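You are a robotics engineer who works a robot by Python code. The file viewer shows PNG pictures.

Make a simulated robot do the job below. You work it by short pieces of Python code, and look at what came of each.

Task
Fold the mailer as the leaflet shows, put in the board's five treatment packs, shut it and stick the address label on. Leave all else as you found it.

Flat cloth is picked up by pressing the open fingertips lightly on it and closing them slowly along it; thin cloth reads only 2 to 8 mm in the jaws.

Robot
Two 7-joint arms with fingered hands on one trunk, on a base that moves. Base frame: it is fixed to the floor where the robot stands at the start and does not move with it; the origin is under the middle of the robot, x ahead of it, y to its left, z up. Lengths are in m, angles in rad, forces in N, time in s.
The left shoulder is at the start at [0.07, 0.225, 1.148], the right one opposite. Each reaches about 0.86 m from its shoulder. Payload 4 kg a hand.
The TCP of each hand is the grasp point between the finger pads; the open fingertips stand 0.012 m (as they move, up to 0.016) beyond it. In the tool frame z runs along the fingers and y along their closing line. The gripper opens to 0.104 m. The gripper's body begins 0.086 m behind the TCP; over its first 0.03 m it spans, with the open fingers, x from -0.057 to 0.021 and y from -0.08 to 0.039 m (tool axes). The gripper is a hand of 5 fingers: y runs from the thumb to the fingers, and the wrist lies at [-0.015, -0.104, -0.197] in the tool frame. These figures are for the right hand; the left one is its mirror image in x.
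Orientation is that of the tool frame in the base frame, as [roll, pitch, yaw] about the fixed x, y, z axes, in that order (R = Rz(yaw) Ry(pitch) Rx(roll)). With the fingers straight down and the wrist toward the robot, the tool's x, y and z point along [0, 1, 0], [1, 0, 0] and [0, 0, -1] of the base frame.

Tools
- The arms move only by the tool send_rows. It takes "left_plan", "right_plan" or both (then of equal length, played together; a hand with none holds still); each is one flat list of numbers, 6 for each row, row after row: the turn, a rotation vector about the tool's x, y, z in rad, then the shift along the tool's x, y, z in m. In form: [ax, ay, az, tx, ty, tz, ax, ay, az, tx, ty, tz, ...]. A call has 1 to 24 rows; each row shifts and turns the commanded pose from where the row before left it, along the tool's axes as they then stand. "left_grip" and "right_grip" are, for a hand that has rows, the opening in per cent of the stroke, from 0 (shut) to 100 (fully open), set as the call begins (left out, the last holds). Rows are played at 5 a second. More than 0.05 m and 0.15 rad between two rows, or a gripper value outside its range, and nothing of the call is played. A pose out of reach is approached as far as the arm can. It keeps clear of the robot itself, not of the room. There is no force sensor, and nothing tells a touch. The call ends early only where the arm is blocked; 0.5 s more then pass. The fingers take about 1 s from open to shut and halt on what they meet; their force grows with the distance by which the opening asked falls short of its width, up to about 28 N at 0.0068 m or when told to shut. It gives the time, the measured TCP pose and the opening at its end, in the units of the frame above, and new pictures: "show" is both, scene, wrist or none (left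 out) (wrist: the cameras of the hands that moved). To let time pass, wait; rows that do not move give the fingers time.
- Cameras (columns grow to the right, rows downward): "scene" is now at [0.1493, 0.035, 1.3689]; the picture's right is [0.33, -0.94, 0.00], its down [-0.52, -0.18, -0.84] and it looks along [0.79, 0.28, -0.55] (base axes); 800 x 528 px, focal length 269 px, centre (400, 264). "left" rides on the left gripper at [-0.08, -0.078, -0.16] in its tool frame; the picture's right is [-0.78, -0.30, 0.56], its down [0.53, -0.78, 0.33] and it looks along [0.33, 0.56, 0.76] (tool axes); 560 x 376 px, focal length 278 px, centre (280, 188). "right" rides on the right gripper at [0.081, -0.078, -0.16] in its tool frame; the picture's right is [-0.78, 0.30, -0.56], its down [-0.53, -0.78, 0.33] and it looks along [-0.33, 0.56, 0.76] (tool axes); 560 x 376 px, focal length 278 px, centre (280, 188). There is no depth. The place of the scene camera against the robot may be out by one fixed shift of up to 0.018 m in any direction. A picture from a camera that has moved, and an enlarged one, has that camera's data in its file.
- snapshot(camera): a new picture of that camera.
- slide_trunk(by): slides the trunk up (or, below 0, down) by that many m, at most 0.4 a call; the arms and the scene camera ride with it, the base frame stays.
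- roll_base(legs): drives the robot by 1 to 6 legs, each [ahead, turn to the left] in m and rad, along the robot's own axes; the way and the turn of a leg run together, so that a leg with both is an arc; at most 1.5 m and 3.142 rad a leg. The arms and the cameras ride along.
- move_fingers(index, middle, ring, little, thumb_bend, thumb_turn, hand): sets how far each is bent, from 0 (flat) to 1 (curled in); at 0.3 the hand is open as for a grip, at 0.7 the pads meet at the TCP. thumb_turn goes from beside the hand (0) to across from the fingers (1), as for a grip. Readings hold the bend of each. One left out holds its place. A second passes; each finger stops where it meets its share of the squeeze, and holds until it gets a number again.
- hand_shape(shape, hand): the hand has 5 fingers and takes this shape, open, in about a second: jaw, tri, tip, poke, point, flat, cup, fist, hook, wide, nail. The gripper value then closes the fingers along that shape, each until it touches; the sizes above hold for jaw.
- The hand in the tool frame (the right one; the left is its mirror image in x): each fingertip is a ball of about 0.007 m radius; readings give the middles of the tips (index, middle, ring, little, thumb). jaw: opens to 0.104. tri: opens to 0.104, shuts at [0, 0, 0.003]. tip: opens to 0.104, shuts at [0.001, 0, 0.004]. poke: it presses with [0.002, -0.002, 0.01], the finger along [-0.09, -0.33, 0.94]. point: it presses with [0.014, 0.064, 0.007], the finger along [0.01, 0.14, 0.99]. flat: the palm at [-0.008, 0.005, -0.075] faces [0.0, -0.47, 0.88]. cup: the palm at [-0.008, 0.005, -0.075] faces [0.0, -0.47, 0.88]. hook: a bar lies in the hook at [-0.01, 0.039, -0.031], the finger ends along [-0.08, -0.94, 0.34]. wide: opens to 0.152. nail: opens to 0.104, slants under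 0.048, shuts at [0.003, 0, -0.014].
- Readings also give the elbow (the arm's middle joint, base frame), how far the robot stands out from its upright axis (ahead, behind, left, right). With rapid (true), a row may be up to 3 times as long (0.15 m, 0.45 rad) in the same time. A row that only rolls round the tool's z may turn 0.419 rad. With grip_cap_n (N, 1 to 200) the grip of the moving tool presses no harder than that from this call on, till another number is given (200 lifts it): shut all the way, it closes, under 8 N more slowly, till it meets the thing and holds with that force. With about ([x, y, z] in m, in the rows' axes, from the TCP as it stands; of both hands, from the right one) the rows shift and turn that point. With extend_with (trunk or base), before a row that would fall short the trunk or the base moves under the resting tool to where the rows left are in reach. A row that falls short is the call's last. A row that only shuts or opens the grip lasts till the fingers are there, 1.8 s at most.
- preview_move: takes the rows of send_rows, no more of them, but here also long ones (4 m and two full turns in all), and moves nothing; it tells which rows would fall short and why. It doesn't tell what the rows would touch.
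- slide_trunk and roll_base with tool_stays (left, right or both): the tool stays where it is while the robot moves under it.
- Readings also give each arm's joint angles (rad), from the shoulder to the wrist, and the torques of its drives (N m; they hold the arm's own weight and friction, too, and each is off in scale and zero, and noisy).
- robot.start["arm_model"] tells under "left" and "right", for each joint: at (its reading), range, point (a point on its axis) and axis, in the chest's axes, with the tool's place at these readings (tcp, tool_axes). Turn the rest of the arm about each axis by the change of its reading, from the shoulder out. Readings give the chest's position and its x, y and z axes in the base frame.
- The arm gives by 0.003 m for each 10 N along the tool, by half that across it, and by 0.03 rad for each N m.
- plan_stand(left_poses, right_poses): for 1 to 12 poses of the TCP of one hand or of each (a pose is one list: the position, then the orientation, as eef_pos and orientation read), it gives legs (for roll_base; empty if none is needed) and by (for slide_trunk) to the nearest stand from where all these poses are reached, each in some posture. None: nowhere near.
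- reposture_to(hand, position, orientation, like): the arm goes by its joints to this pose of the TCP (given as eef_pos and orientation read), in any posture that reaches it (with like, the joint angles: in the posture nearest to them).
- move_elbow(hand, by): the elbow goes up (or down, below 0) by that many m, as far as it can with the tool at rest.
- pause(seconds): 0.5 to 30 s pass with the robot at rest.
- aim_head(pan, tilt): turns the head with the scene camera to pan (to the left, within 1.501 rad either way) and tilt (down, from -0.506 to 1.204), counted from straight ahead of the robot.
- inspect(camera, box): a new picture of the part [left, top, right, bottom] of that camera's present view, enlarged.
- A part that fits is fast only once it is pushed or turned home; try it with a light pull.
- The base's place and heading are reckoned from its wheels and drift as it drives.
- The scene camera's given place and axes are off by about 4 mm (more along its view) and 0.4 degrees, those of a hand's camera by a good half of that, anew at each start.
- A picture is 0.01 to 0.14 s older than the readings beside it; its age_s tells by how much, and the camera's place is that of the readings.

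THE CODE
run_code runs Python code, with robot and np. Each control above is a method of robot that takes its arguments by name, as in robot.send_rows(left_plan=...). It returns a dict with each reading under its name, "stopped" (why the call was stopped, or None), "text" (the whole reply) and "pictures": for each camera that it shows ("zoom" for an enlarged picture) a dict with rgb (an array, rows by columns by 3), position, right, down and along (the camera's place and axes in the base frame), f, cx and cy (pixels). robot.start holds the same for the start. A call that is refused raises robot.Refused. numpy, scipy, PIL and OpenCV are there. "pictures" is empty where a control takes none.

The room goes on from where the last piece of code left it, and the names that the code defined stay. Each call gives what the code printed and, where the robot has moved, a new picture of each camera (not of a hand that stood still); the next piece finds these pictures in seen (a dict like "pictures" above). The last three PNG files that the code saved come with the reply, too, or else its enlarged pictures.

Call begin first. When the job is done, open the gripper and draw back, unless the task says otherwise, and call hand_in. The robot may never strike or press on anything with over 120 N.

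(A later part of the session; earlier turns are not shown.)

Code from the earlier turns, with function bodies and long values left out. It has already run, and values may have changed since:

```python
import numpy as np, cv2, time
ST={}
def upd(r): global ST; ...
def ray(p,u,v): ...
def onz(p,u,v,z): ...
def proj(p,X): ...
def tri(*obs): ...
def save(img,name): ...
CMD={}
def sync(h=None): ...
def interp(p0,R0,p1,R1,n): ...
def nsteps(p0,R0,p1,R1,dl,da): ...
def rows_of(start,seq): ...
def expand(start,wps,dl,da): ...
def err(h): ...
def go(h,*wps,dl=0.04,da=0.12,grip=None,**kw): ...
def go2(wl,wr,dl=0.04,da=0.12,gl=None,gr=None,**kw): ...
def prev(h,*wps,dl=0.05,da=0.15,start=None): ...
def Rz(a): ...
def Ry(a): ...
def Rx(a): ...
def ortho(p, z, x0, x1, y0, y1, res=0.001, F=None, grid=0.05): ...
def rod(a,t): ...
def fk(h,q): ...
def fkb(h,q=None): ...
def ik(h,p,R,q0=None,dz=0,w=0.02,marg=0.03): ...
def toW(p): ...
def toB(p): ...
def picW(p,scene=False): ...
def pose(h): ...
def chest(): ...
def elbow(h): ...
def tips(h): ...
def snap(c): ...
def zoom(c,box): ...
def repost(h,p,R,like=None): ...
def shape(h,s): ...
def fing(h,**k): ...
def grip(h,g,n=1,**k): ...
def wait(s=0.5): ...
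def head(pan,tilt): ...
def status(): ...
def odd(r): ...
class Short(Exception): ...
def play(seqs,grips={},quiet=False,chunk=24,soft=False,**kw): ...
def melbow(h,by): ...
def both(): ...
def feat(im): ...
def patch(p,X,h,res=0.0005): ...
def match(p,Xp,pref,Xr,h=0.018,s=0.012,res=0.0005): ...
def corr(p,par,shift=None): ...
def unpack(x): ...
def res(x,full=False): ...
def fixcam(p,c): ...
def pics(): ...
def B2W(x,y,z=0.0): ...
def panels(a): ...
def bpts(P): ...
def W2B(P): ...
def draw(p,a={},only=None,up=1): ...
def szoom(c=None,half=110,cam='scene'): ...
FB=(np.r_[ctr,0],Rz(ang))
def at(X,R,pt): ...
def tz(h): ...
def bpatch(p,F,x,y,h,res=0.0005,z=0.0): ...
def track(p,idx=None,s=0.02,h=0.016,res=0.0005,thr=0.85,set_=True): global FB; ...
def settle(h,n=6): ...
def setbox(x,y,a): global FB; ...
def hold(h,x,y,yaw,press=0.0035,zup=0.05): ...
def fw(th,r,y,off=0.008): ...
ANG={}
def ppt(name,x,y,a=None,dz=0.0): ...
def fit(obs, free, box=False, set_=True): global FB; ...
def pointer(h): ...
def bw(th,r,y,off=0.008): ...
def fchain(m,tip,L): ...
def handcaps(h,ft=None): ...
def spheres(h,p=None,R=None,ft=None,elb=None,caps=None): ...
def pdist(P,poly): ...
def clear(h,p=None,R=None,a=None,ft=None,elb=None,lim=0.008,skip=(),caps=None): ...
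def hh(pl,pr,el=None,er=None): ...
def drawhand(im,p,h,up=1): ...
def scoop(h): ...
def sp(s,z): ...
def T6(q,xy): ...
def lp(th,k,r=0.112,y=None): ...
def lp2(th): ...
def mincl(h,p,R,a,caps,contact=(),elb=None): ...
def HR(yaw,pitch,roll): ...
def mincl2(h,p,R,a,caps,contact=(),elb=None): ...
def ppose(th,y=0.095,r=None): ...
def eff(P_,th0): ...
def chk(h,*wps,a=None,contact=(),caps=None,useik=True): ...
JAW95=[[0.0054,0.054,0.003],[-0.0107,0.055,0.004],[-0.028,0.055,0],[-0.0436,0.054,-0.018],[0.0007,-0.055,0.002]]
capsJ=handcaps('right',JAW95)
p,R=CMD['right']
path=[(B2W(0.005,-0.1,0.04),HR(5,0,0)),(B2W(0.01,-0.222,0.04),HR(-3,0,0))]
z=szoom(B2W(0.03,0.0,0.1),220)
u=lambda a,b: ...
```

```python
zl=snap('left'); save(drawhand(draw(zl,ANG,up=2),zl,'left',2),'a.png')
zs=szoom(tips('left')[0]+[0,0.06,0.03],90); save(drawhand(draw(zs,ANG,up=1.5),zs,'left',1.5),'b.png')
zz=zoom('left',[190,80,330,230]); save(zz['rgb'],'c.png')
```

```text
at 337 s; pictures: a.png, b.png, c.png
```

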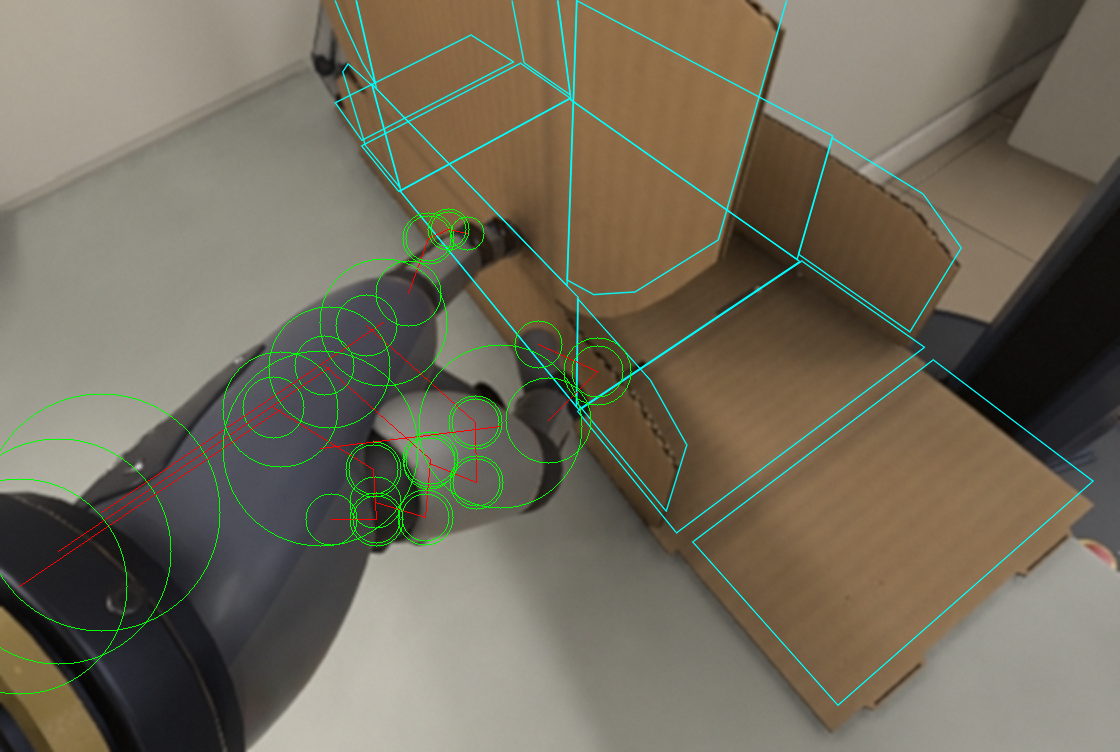

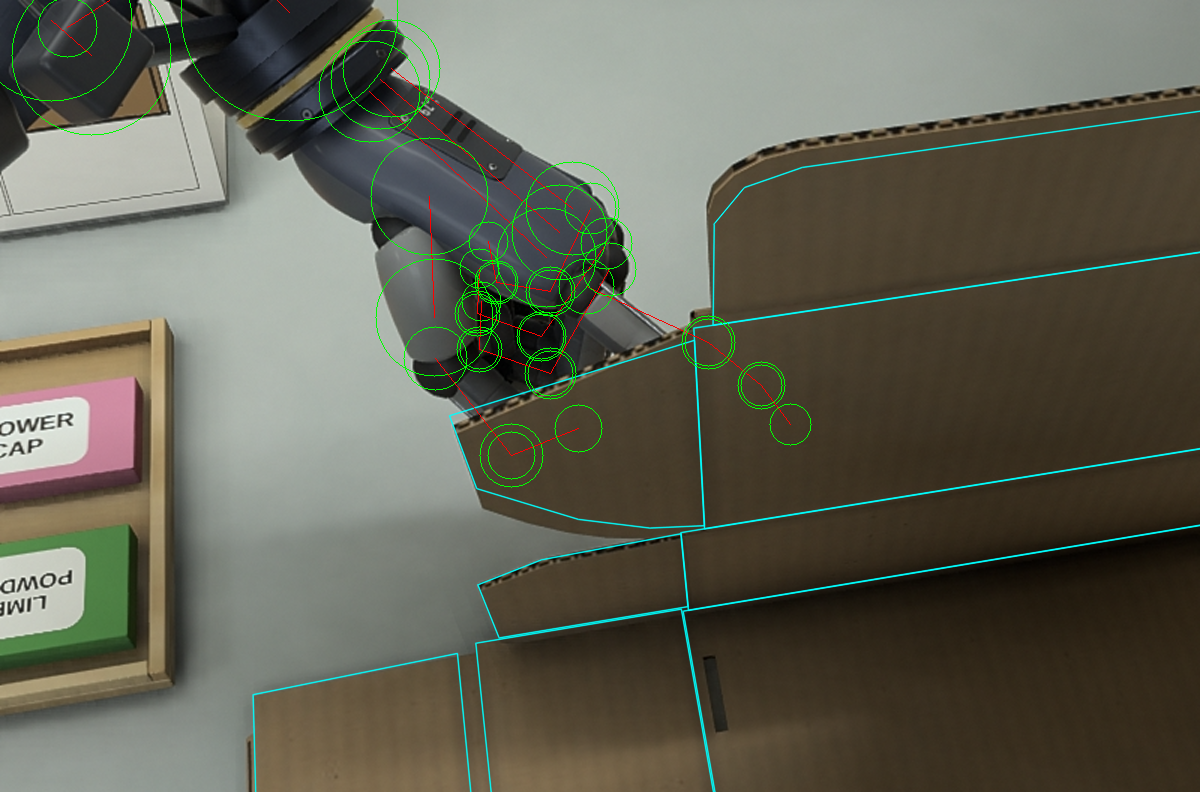

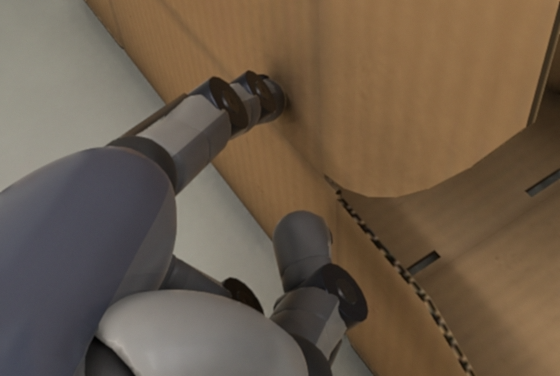

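```python
for i in range(8):
    wait(0.5); print(ST['left_fingertips'][0],ST['left_bend'][0],W2B(tips('left')[0]),np.round(err('left')[1],3))
```

```text
[-0.0008, 0.0959, -0.0262] 0.0 [0.0889 0.0734 0.0905] [ 0.001  0.001 -0.003]
[-0.0171, 0.0979, -0.0263] 0.0 [0.0751 0.0751 0.0979] [0.001 0.002 0.003]
[-0.0011, 0.0963, -0.0266] 0.0 [0.0887 0.0731 0.0912] [-0.    -0.001 -0.003]
[-0.0159, 0.1001, -0.03] 0.0 [0.0765 0.0724 0.1012] [-0.001 -0.001 -0.   ]
[-0.0161, 0.0946, -0.0225] 0.0 [0.0757 0.0789 0.0947] [-0.001 -0.001 -0.   ]
[-0.0027, 0.0997, -0.0307] 0.0 [0.0893 0.0697 0.0957] [-0.001  0.    -0.   ]
[-0.0174, 0.0938, -0.0216] 0.02 [0.0745 0.0798 0.0939] [ 0.     0.001 -0.001]
[-0.0132, 0.0958, -0.024] 0.0 [0.0783 0.0768 0.0934] [ 0.     0.001 -0.001]
at 343 s; pictures: scene
```

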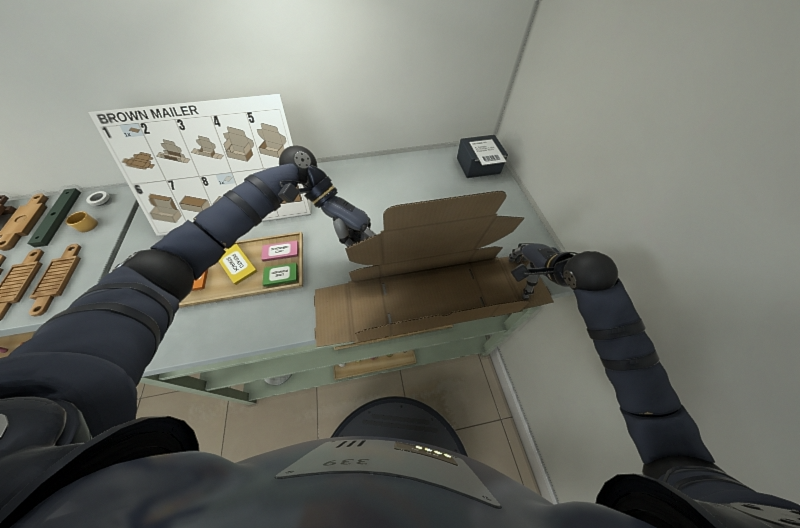

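```python
go('left',(CMD['left'][0]+[0.018,-0.012,0.012],None),dl=0.006)
fing('left',index=0.17)
for i in range(6):
    wait(0.5); print(ST['left_fingertips'][0],ST['left_bend'][0],W2B(tips('left')[0]),np.round(err('left')[1],3))
z=szoom(B2W(0.03,0.0,0.1),220); track(z,idx=[0,1,2,16,17,18,19],thr=0.8); save(draw(z,dict(ANG,B=90),up=1.5),'a.png')
```

```text
left at [ 0.5973 -0.0252  0.882 ] err mm [-0.9 -1.2 -1.1] rot [-0.001  0.    -0.001] w 0.046 elb [0.5  0.26 1.04]
[0.0055, 0.0841, -0.0136] 0.1 [0.1109 0.0714 0.0878] [-0.001  0.    -0.003]
[0.0055, 0.0841, -0.0136] 0.1 [0.1109 0.0714 0.0878] [-0.001  0.    -0.003]
[0.0055, 0.0841, -0.0136] 0.1 [0.1109 0.0714 0.0878] [-0.001  0.    -0.003]
[0.0055, 0.0841, -0.0136] 0.1 [0.1109 0.0714 0.0878] [-0.001  0.    -0.003]
[0.0055, 0.0841, -0.0136] 0.1 [0.1109 0.0714 0.0878] [-0.001  0.    -0.003]
[0.0055, 0.0841, -0.0136] 0.1 [0.1109 0.0714 0.0878] [-0.001  0.    -0.003]
box [ 0.4686 -0.1799 -0.5035] n 7 inl 5 med 1.22
at 350 s; pictures: scene, left, a.png
```

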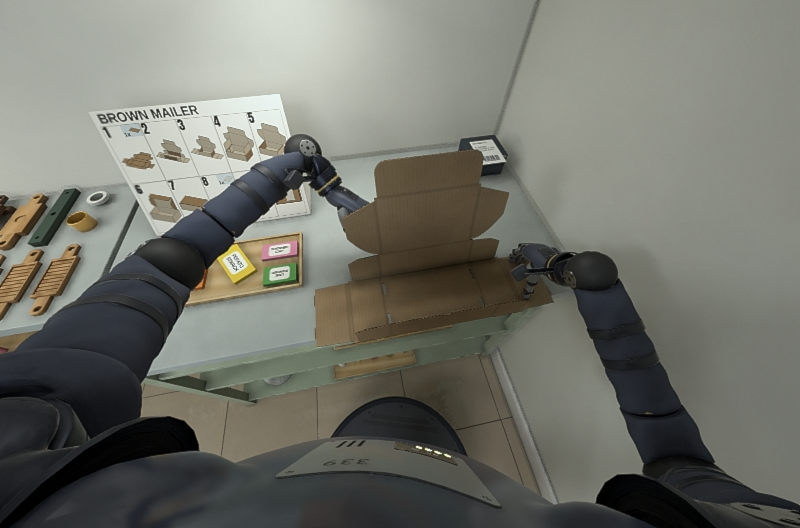

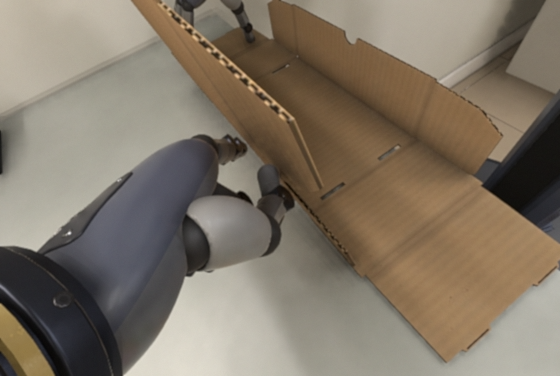

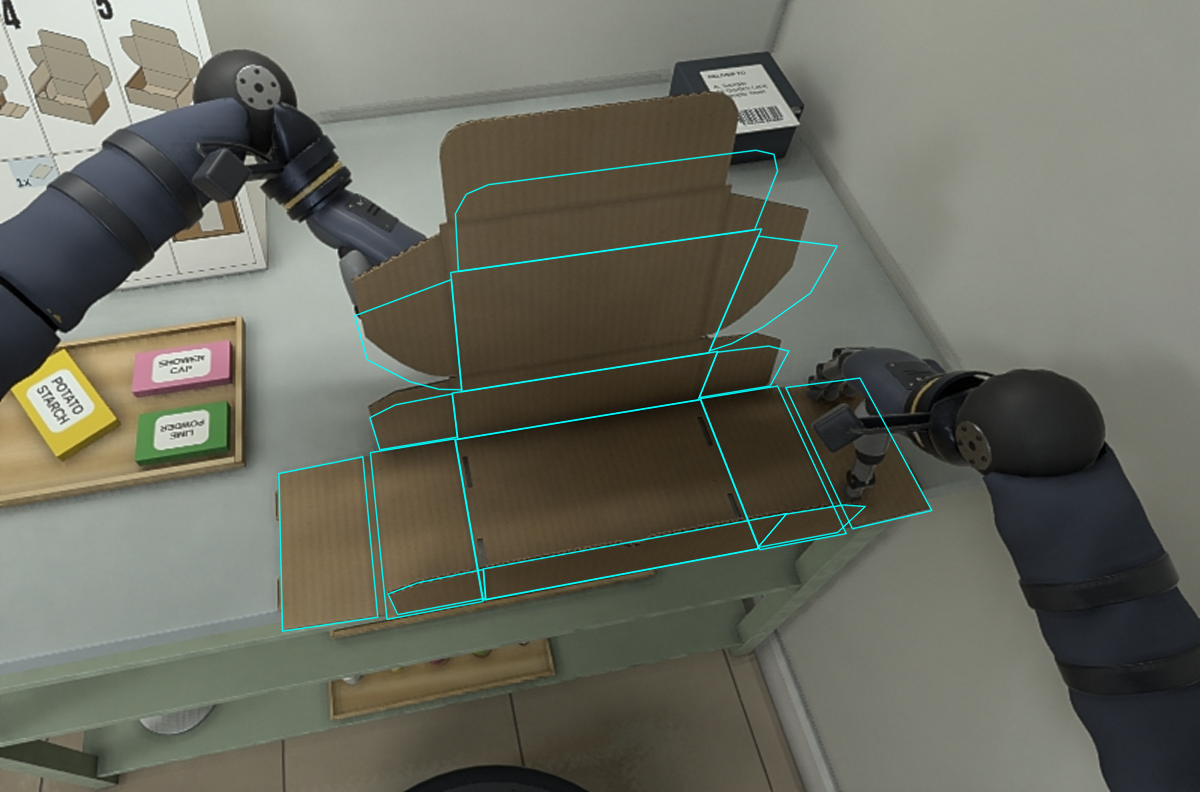

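```python
p,R=CMD['left']
go('left',(p+[0.02,0,-0.005],None),(p+[0.045,0.005,-0.015],None),(p+[0.06,0.03,-0.02],None),(p+[0.05,0.11,0.0],None),dl=0.008)
shape('left','fist'); settle('left'); print(ST['left_bend'],ST['left_fingertips']); sync('left')
z=szoom(B2W(0.03,0.0,0.1),220); track(z,idx=[0,1,2,16,17,18,19],thr=0.8); ANG.update(B=60,L=0); save(draw(z,ANG,up=1.5),'a.png')
zs=szoom(pose('left')[0]+[0,0.03,0.06],70); save(drawhand(draw(zs,ANG,up=1.5),zs,'left',1.5),'b.png')
```

```text
left at [0.6464 0.0849 0.8809] err mm [-1.7 -1.1 -2.2] rot [-0.001 -0.001 -0.004] w 0.0445 elb [0.5  0.3  1.06]
[1.0, 1.0, 1.0, 1.0, 0.86, 0.85] [[-0.006, -0.0048, -0.0574], [0.0097, -0.0065, -0.0587], [0.0251, -0.0093, -0.0629], [0.0365, -0.0099, -0.0665], [-0.0204, 0.0179, -0.0202]]
box [ 0.4695 -0.1803 -0.3461] n 7 inl 5 med 0.59
at 357 s; pictures: scene, left, a.png, b.png
```

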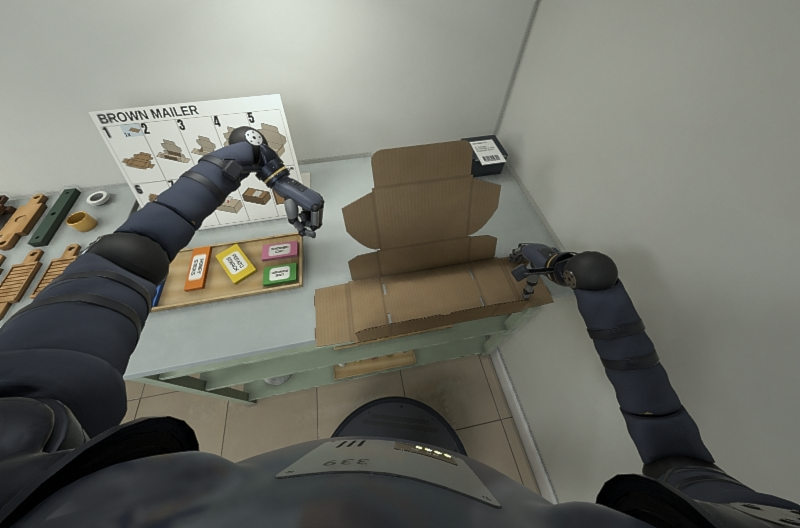

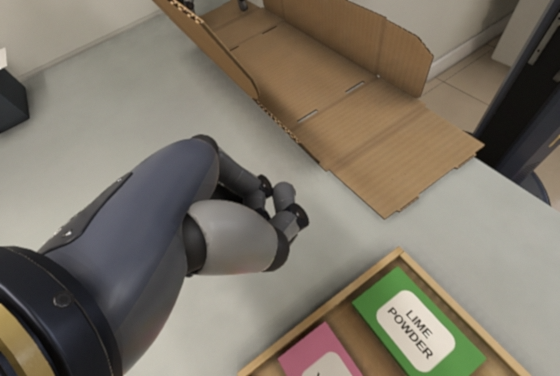

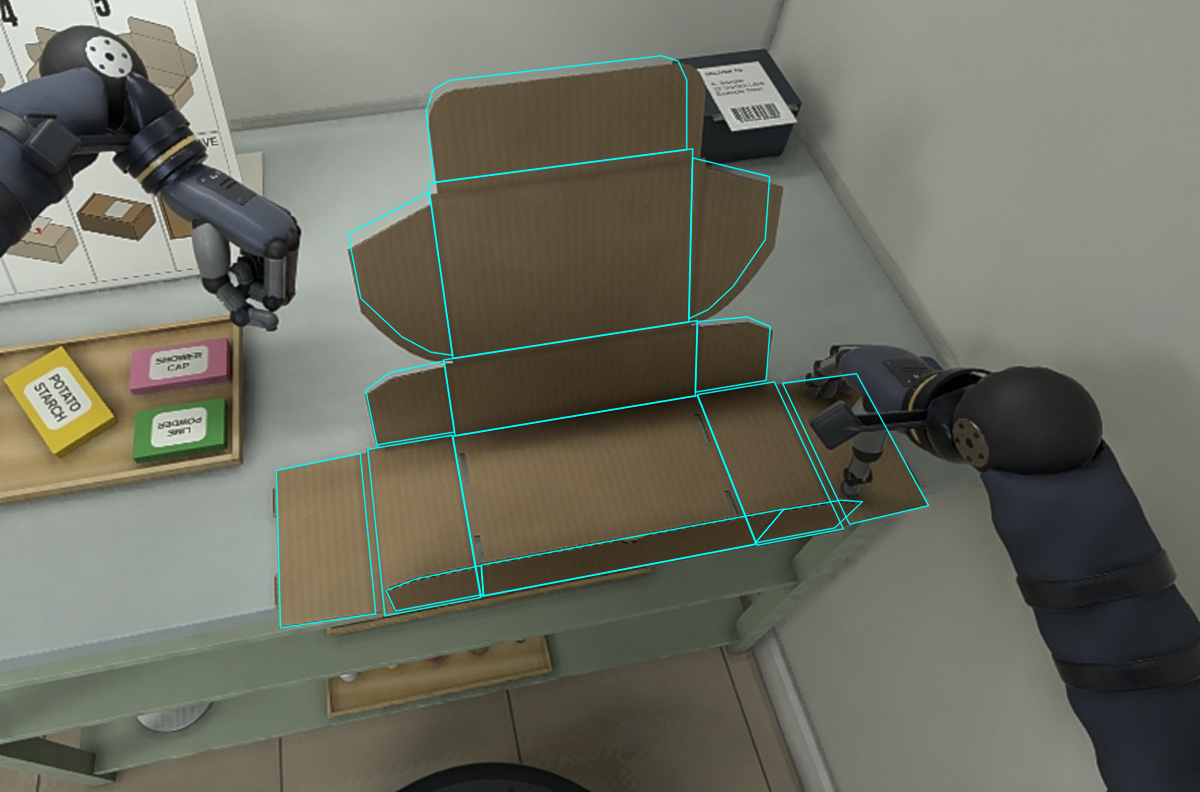

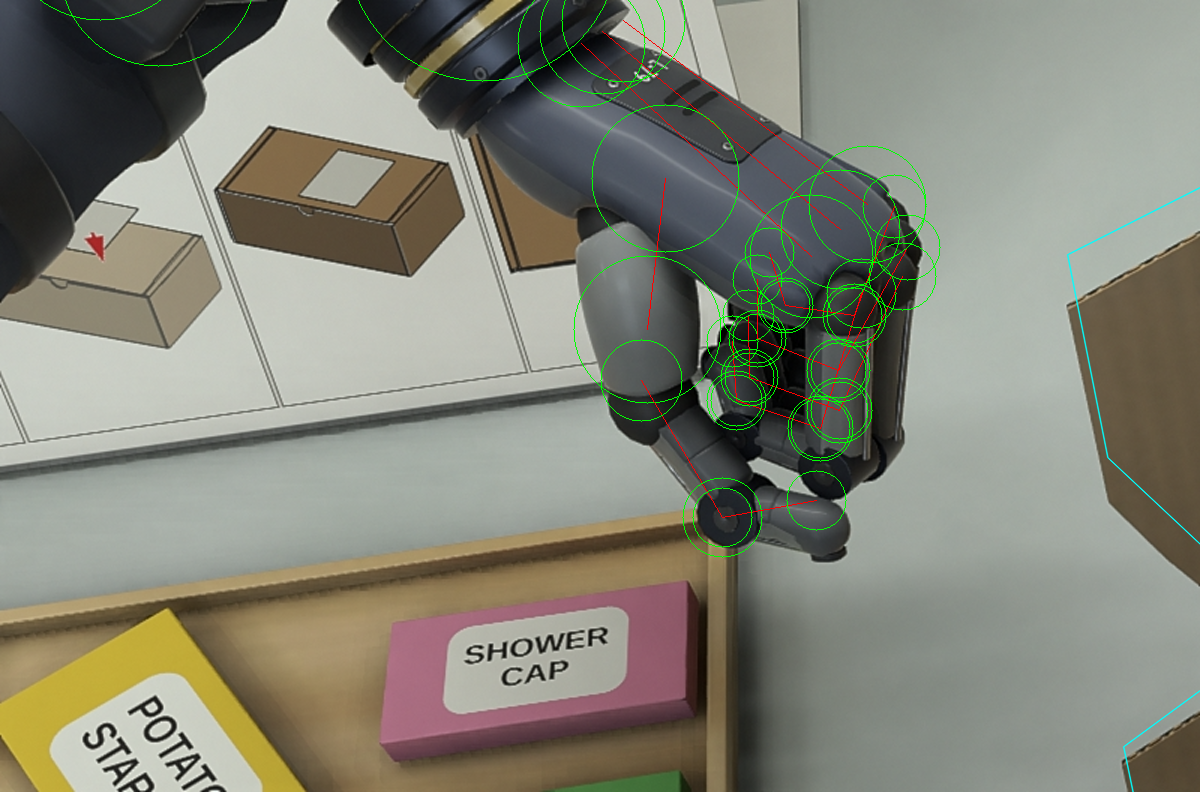

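```python
ANG['B']=65
FTL=np.array(ST['left_fingertips'][4]); capsL=handcaps('left')
ct=[('th2','B'),('th2','L')]
for th in (65,80,100,120,138):
    out=[]
    for yaw in (-100,-115,-130):
      for pitch in (0,15,30):
        for roll in (-45,-30,-15,0):
            R=HR(yaw,pitch,roll);P_=at(bw(th,0.125,0.075,0.009),R,FTL)
            m=mincl2('left',*P_,dict(ANG,B=th),capsL,ct); out.append((round(float(m[0])*1000,1),yaw,pitch,roll,m[1],P_))
    out.sort(key=lambda x:-x[0])
    print(th)
    for o in out[:7]:
        q=ik('left',*o[5]); print('   ',o[:5],round(q[1],4),q[0].round(2))
```

```text
65
    (6.2, -130, 30, -45, 'th1/L') 0.0385 [ 1.3   0.   -2.2   0.24 -0.06  1.98  1.52]
    (5.1, -130, 30, -30, 'th1/L') 0.0203 [ 1.23 -0.01 -1.4   0.14 -0.8   1.98  1.45]
    (3.7, -130, 15, -45, 'th1/L') 0.0301 [ 1.32 -0.06 -2.17  0.17 -0.26  1.98  1.62]
    (3.3, -130, 30, -15, 'idx1/L') 0.0009 [ 1.2   0.02 -0.86  0.17 -1.28  1.92  1.35]
    (3.1, -130, 15, -30, 'th1/L') 0.0106 [ 1.26 -0.06 -1.02  0.13 -1.37  1.96  1.53]
    (0.6, -115, 30, -45, 'th1/L') 0.0223 [ 1.18  0.02 -1.22  0.13 -0.85  1.98  1.69]
    (0.5, -130, 0, -45, 'th1/L') 0.0221 [ 1.32 -0.1  -1.69  0.13 -0.92  1.98  1.75]
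80
    (5.9, -130, 30, -45, 'th1/L') 0.0237 [ 1.31  0.01 -2.2   0.33 -0.04  1.98  1.56]
    (4.8, -130, 15, -45, 'th1/L') 0.0148 [ 1.35 -0.06 -2.28  0.26 -0.13  1.98  1.65]
    (4.0, -130, 30, -30, 'th1/L') 0.005 [ 1.25  0.   -1.72  0.21 -0.46  1.98  1.48]
    (3.4, -130, 15, -30, 'th1/L') 0.0001 [ 1.17  0.05 -0.98  0.46 -1.34  1.97  1.75]
    (2.9, -130, 0, -45, 'th1/L') 0.0071 [ 1.36 -0.11 -2.12  0.2  -0.46  1.98  1.78]
    (2.6, -130, 30, -15, 'th1/L') 0.0 [ 1.02  0.2  -0.84  0.73 -1.19  1.81  1.65]
    (2.5, -130, 15, -15, 'th1/L') 0.0 [ 1.06  0.25 -0.93  0.92 -1.32  1.74  1.82]
100
    (5.6, -130, 0, -45, 'th1/L') 0.0 [ 1.18  0.08 -1.23  0.68 -1.21  1.98  2.13]
    (5.6, -130, 15, -45, 'th1/L') 0.0002 [ 1.22  0.05 -1.5   0.48 -0.81  1.98  1.87]
    (4.6, -130, 30, -45, 'th1/L') 0.0064 [ 1.3   0.01 -2.14  0.42 -0.08  1.98  1.59]
    (3.6, -130, 0, -30, 'th1/L') 0.0 [ 1.1   0.21 -1.06  1.02 -1.38  1.85  2.15]
    (3.2, -130, 15, -30, 'th1/L') 0.0 [ 1.04  0.2  -0.97  0.9  -1.26  1.87  1.99]
    (2.2, -130, 0, -15, 'th1/L') 0.0 [ 1.05  0.33 -1.02  1.29 -1.45  1.68  2.13]
    (1.9, -130, 30, -30, 'th1/L') 0.0 [ 0.99  0.15 -0.88  0.73 -1.16  1.94  1.82]
120
    (7.4, -130, 0, -45, 'th1/L') 0.0 [ 1.03  0.15 -1.09  0.96 -1.31  1.94  2.3 ]
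    (5.5, -130, 15, -45, 'th1/L') 0.0 [ 0.98  0.13 -1.02  0.84 -1.21  1.98  2.12]
    (4.7, -130, 0, -30, 'th1/L') 0.0 [ 1.02  0.27 -1.07  1.22 -1.38  1.78  2.27]
    (2.7, -130, 30, -45, 'th1/L') 0.0001 [ 1.03  0.11 -1.21  0.67 -0.89  1.98  1.87]
    (2.5, -130, 15, -30, 'th1/L') 0.0 [ 0.94  0.26 -0.99  1.13 -1.25  1.78  2.09]
    (2.4, -115, 0, -45, 'th1/L') 0.0 [ 0.96  0.3  -1.04  1.16 -1.26  1.76  2.51]
    (2.4, -130, 0, -15, 'th1/L') 0.0 [ 0.98  0.37 -1.03  1.46 -1.48  1.63  2.23]
138
    (6.9, -130, 0, -45, 'mid1/L') 0.0 [ 0.96  0.19 -1.12  1.09 -1.31  1.87  2.35]
    (5.1, -130, 0, -30, 'th1/L') 0.0 [ 0.94  0.29 -1.09  1.34 -1.4   1.72  2.31]
    (4.7, -130, 15, -45, 'th1/L') 0.0 [ 0.9   0.17 -1.04  0.98 -1.21  1.9   2.16]
    (4.3, -115, 0, -45, 'th1/L') 0.0 [ 0.89  0.33 -1.06  1.27 -1.29  1.69  2.54]
    (2.2, -130, 0, -15, 'th1/L') 0.0 [ 0.91  0.39 -1.06  1.56 -1.52  1.57  2.27]
    (1.4, -130, 15, -30, 'th1/L') 0.0 [ 0.87  0.29 -1.01  1.24 -1.27  1.71  2.12]
    (1.1, -115, 0, -30, 'th1/L') 0.0 [ 0.87  0.41 -1.04  1.49 -1.42  1.56  2.52]
at 357 s; pictures: none, as the robot has not moved
```

```python
IPL=[c for c in capsL if c[0]=='th2'][0][1]; print(IPL)
def fpose(th,r=0.13,y=0.065,extra=0.0):
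    KT=[60,80,100,140]
    R=HR(np.interp(th,KT,[-115,-118,-120,-120]),np.interp(th,KT,[20,14,5,0]),np.interp(th,KT,[-22,-22,-22,-22]))
    p,R=at(bw(th,r,y,0.012),R,IPL)
    t=np.radians(th);n=FB[1]@np.array([np.sin(t),0,-np.cos(t)])
    P,rr,N=spheres('left',p,R,None,None,capsL); N=np.array(N)
    d=(P-bw(th,r,y,0))@n-rr-0.0012; m=np.array([k[:2] in('th','id','mi','pa') for k in N])
    return p+n*(extra-d[m].min()),R
for th in (65,75,90,105,120,138):
    P_=fpose(th);q=ik('left',*P_)
    print(th,round(q[1],4),q[0].round(2),clear('left',*P_,a=dict(ANG,B=th),elb=q[3][3],lim=0.012),clear('right',a=dict(ANG,B=th),skip=('Ir','Sr','table'),lim=0.012),mincl2('left',*P_,{},capsL,[],q[3][3]))
```

```text
[-0.0333 -0.0024 -0.0197]
65 0.0001 [ 1.13  0.12 -0.89  0.53 -1.3   1.7   1.8 ] {'idx1/L': 9, 'palm/L': 11, 'th1/L': 2, 'th2/L': 4} {} (np.float64(0.10137537865239839), 'th1/B')
75 0.0 [ 1.09  0.18 -0.91  0.77 -1.31  1.67  1.95] {'th1/L': 1, 'th2/L': 4} {} (np.float64(0.11076019578403119), 'rng1/L')
90 0.0 [ 1.05  0.25 -0.96  1.03 -1.35  1.64  2.13] {'th1/L': 1, 'th2/L': 4} {} (np.float64(0.11687300458889728), 'rng1/B')
105 0.0 [ 1.02  0.28 -1.    1.22 -1.4   1.62  2.28] {'th1/L': 1, 'th2/L': 3} {} (np.float64(0.1143492484762151), 'rng1/B')
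120 0.0 [ 0.97  0.31 -1.02  1.36 -1.44  1.58  2.37] {'th1/L': 1, 'th2/L': 2} {'cam/L': 10, 'cam/Wr': 6} (np.float64(0.10378143722557322), 'rng1/base')
138 0.0 [ 0.91  0.33 -1.05  1.48 -1.51  1.53  2.45] {'th1/L': 1, 'th2/L': 0} {} (np.float64(0.08089235948551167), 'rng1/base')
at 357 s; pictures: none, as the robot has not moved
```

```python
p,R=CMD['right']; go('right',(p+[0,0,0.025],None),dl=0.012); sync('right')
go('right',(B2W(0.013,-0.232,0.03),HR(2,0,0)))
hold('right',0.013,-0.232,2,press=0.0115,zup=0.012); print(ST['right_joint torques'])
print([clear('right',a=dict(ANG,B=th,L=l),skip=('Ir','Sr','table'),lim=0.012) for th,l in ((115,5),(125,10),(138,10))])
P0=fpose(65,r=0.145,extra=0.02)
path=[(P0[0]+[0.01,0.13,0],P0[1]),P0]
if chk('left',*path)>0.003: go('left',*path,dl=0.015)
z=szoom(B2W(0.03,0.0,0.1),220); track(z,idx=[0,1,2,16,17,18,19],thr=0.8)
rr=lambda th: np.interp(th,[65,140],[0.145,0.118])
go('left',*[fpose(th,r=rr(th)) for th in range(65,106,5)],dl=0.012)
z=szoom(B2W(0.03,0.0,0.1),220); track(z,idx=[0,1,2,16,17,18,19],thr=0.8); ANG['B']=105; save(draw(z,ANG,up=1.5),'a.png')
print(ST['left_fingertips'][4],FTL)
```

```text
right at [ 0.4795 -0.404   0.8318] err mm [ 0.3 -0.3 -0.4] rot [-0.004 -0.003 -0.004] w 0.0887 elb [ 0.08 -0.43  0.92]
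right at [ 0.4818 -0.4128  0.8338] err mm [ 0.7 -0.5 -0.4] rot [ 0.005 -0.001 -0.003] w 0.0887 elb [ 0.08 -0.45  0.94]
right at [ 0.4807 -0.4136  0.8141] err mm [-0.3 -1.2 10.9] rot [-0.004 -0.014 -0.005] w 0.0875 elb [ 0.07 -0.44  0.93]
tips [ 0.1  0.4  4.  19.1 -0.9]
[0.41, 6.78, 0.42, -0.05, -0.06, -1.3, -0.1]
[{}, {'cam/Wr': 5}, {}]
chk left min clear 21.6 mm th1/L step 18 / 19 ik 0.004 elb y 0.08 z 1.06 q [ 1.27 -0.02 -0.92  0.13 -1.31  1.76  1.6 ]
NOTE {'left hand out of reach, approached as far as the arm can': 'row 15 (row 15: the arm is stretched; short by 0.008 m and 0.0 rad)'}
left wanted [ 0.6506 -0.1374  0.8928] is [ 0.6509 -0.1138  0.8954] elbow [0.5178 0.0883 1.1054] [1.265, 0.023, -0.916, 0.148, -1.309, 1.801, 1.597]
Traceback (most recent call last):
  File "code79", line 7, in <module>
    if chk('left',*path)>0.003: go('left',*path,dl=0.015)
                                ~~^^^^^^^^^^^^^^^^^^^^^^^
Short
at 365 s; pictures: scene, right, left
```

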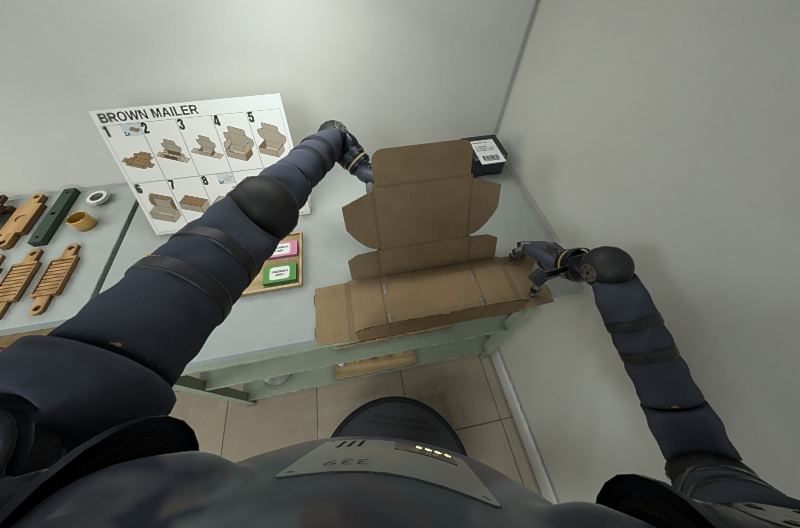

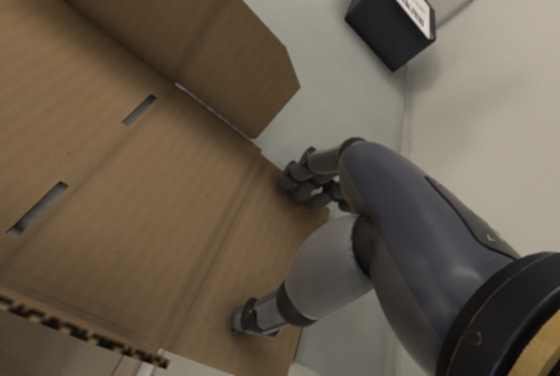

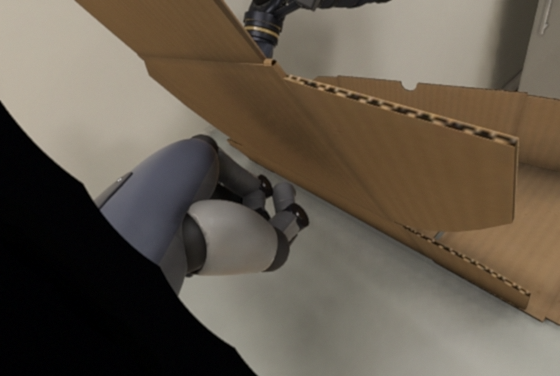

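```python
rr=lambda th: np.interp(th,[65,140],[0.142,0.116])
yy=lambda th: np.interp(th,[65,90],[0.08,0.065])
z=szoom(B2W(0.03,0.0,0.1),220); track(z,idx=[0,1,2,16,17,18,19],thr=0.8)
go('left',*[fpose(th,r=rr(th),y=yy(th)) for th in range(65,106,5)],dl=0.012)
z=szoom(B2W(0.03,0.0,0.1),220); track(z,idx=[0,1,2,16,17,18,19],thr=0.8); ANG['B']=105; save(draw(z,ANG,up=1.5),'a.png')
print(ST['left_fingertips'][4],FTL)
```

```text
box [ 0.4697 -0.1801 -0.3288] n 7 inl 5 med 0.42
left at [ 0.5408 -0.1312  0.8975] err mm [-0.2  0.1 -2. ] rot [-0.007 -0.001  0.002] w 0.0001 elb [0.5  0.18 1.03]
box [ 0.468  -0.18   -0.5562] n 5 inl 4 med 1.28
[-0.0185, 0.0187, -0.0198] [-0.0204  0.0179 -0.0202]
at 368 s; pictures: scene, left, a.png
```

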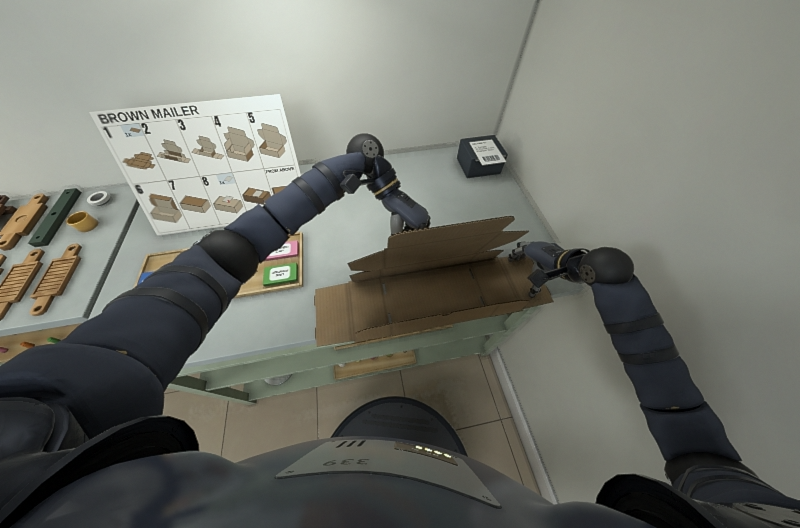

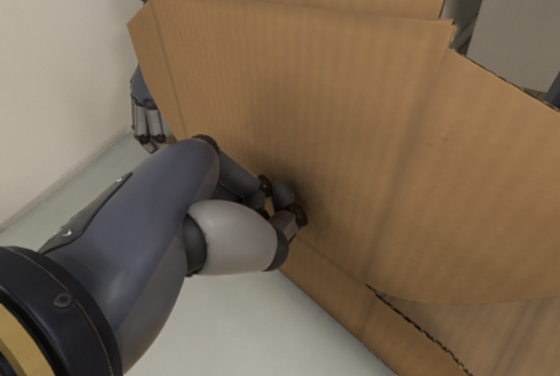

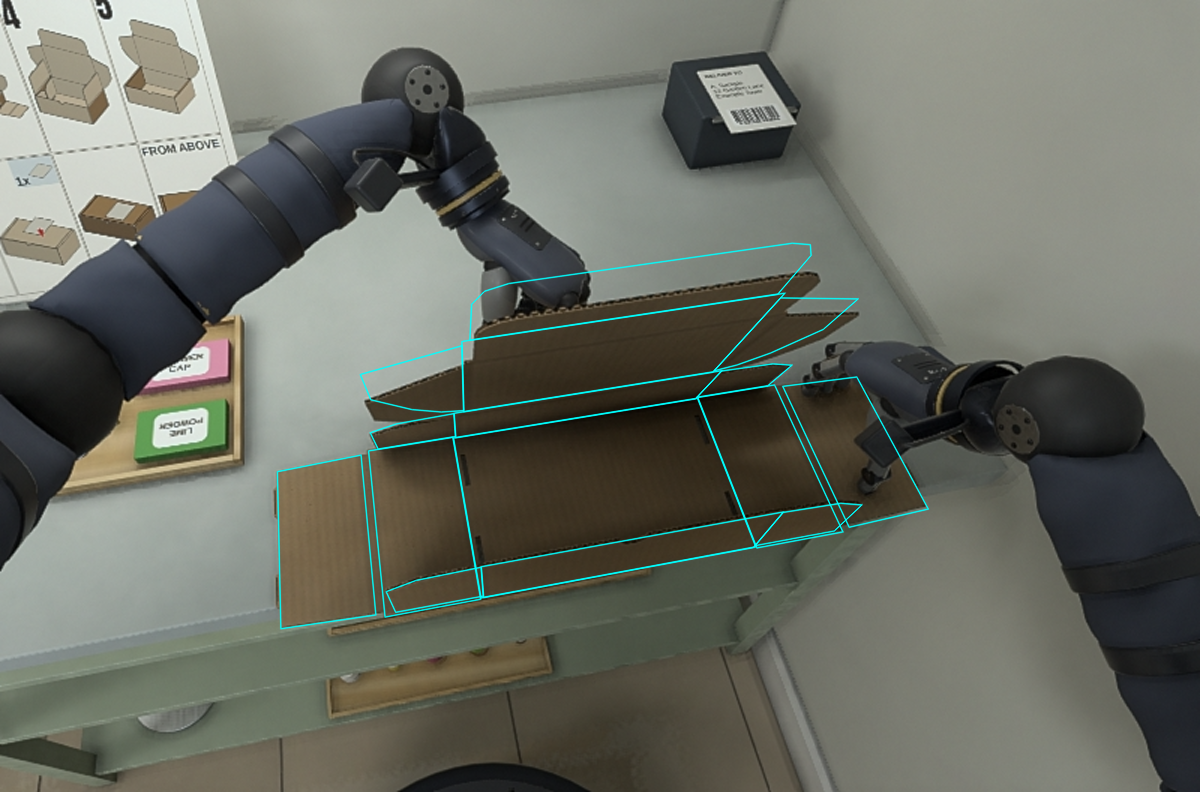

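```python
go('left',*[fpose(th,r=rr(th),y=yy(th)) for th in (110,115,120,125,130,134,138)],dl=0.012)
z=szoom(B2W(0.0,0.0,0.1),230); track(z,idx=[0,1,2,16,17,18,19],thr=0.8); ANG.update(B=135,L=8); save(draw(z,ANG,up=1.5),'a.png')
zr=snap('right'); save(draw(zr,ANG,up=2),'b.png')
```

```text
left at [ 0.4858 -0.1275  0.8597] err mm [1.8 1.5 0.1] rot [-0.009  0.002  0.004] w 0.0001 elb [0.48 0.2  1.  ]
box [ 0.47   -0.1808 -0.1336] n 3 inl 3 med 0.57
at 370 s; pictures: scene, left, a.png, b.png
```

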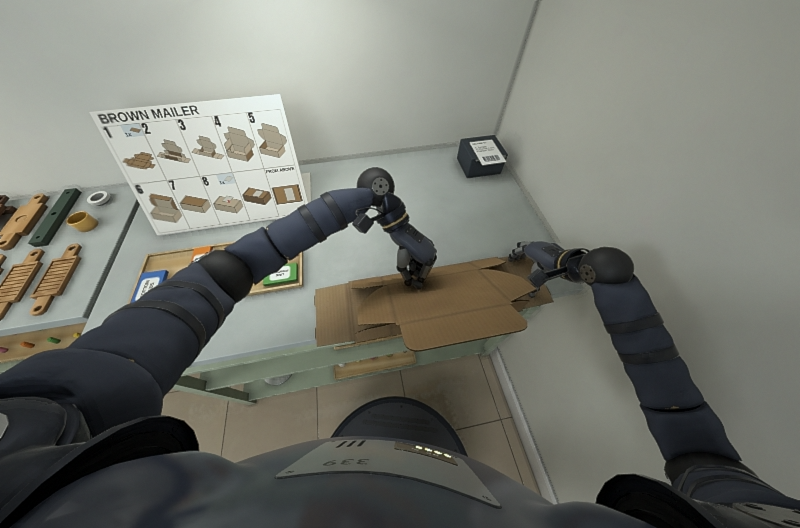

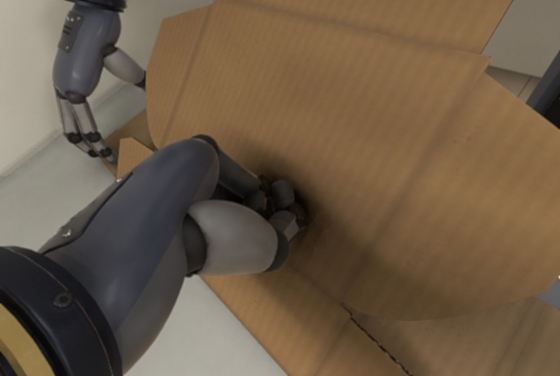

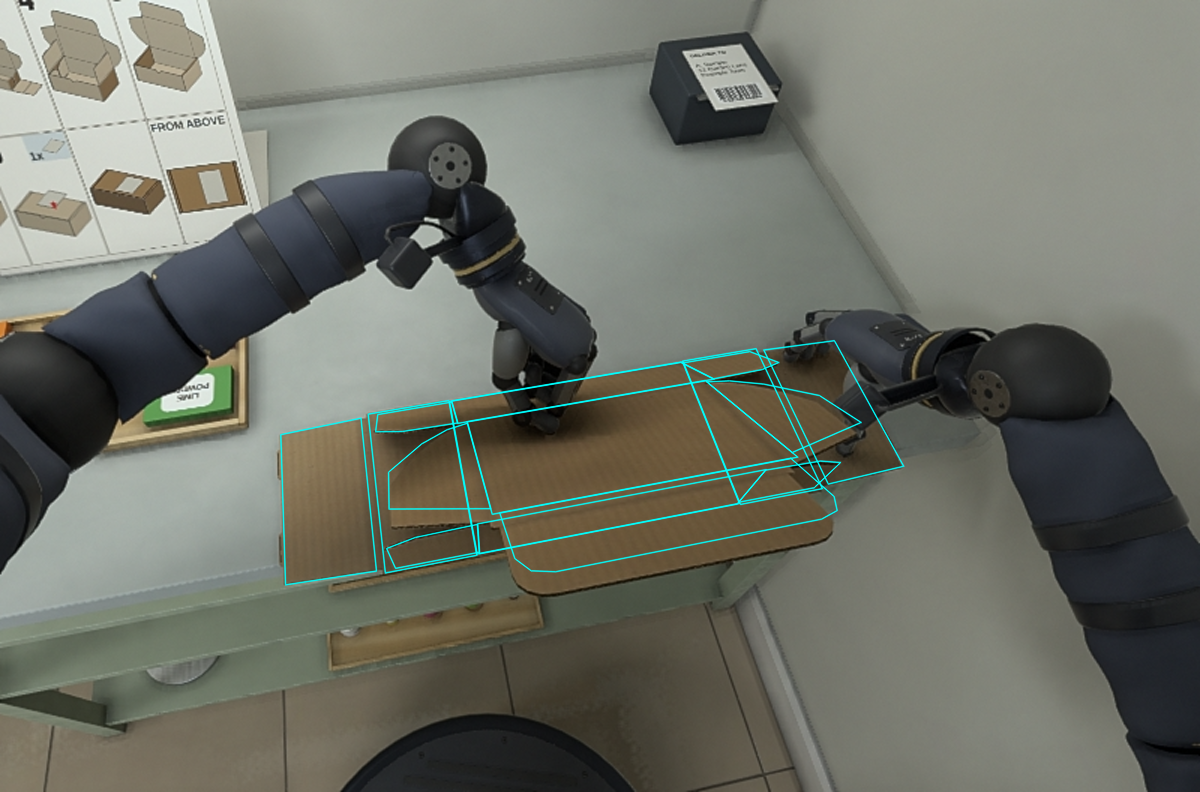

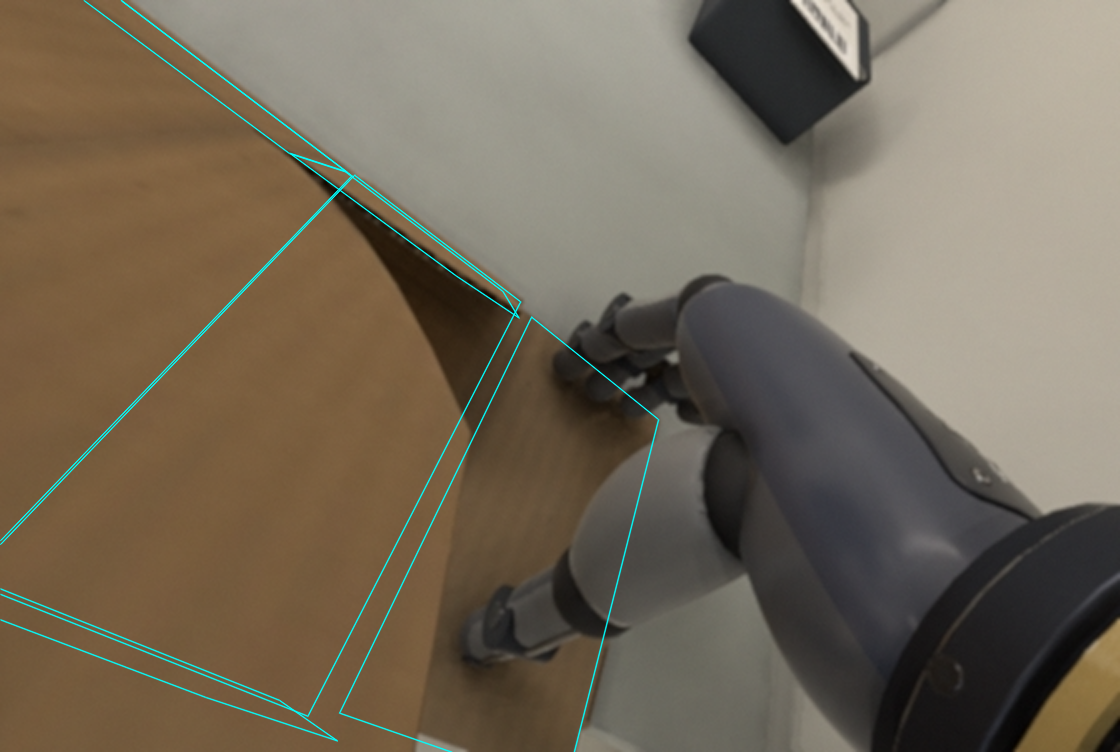

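```python
go('left',*[fpose(th,r=rr(th),y=yy(th)) for th in (133,128,123,118,113,108,103,98,93,88,83,78)],dl=0.012)
wait(1)
z=szoom(B2W(0.03,0.0,0.1),220); track(z,idx=[0,1,2,16,17,18,19],thr=0.8); ANG.update(B=90,L=0); save(draw(z,ANG,up=1.5),'a.png')
zr=snap('right'); save(draw(zr,ANG,up=2),'b.png')
```

```text
left at [ 0.6025 -0.1281  0.9052] err mm [ 1.2  0.6 -0.9] rot [-0.003  0.002 -0.002] w 0.0001 elb [0.51 0.16 1.05]
box [ 0.4689 -0.1801 -0.3557] n 5 inl 5 med 0.64
at 374 s; pictures: scene, left, a.png, b.png
```

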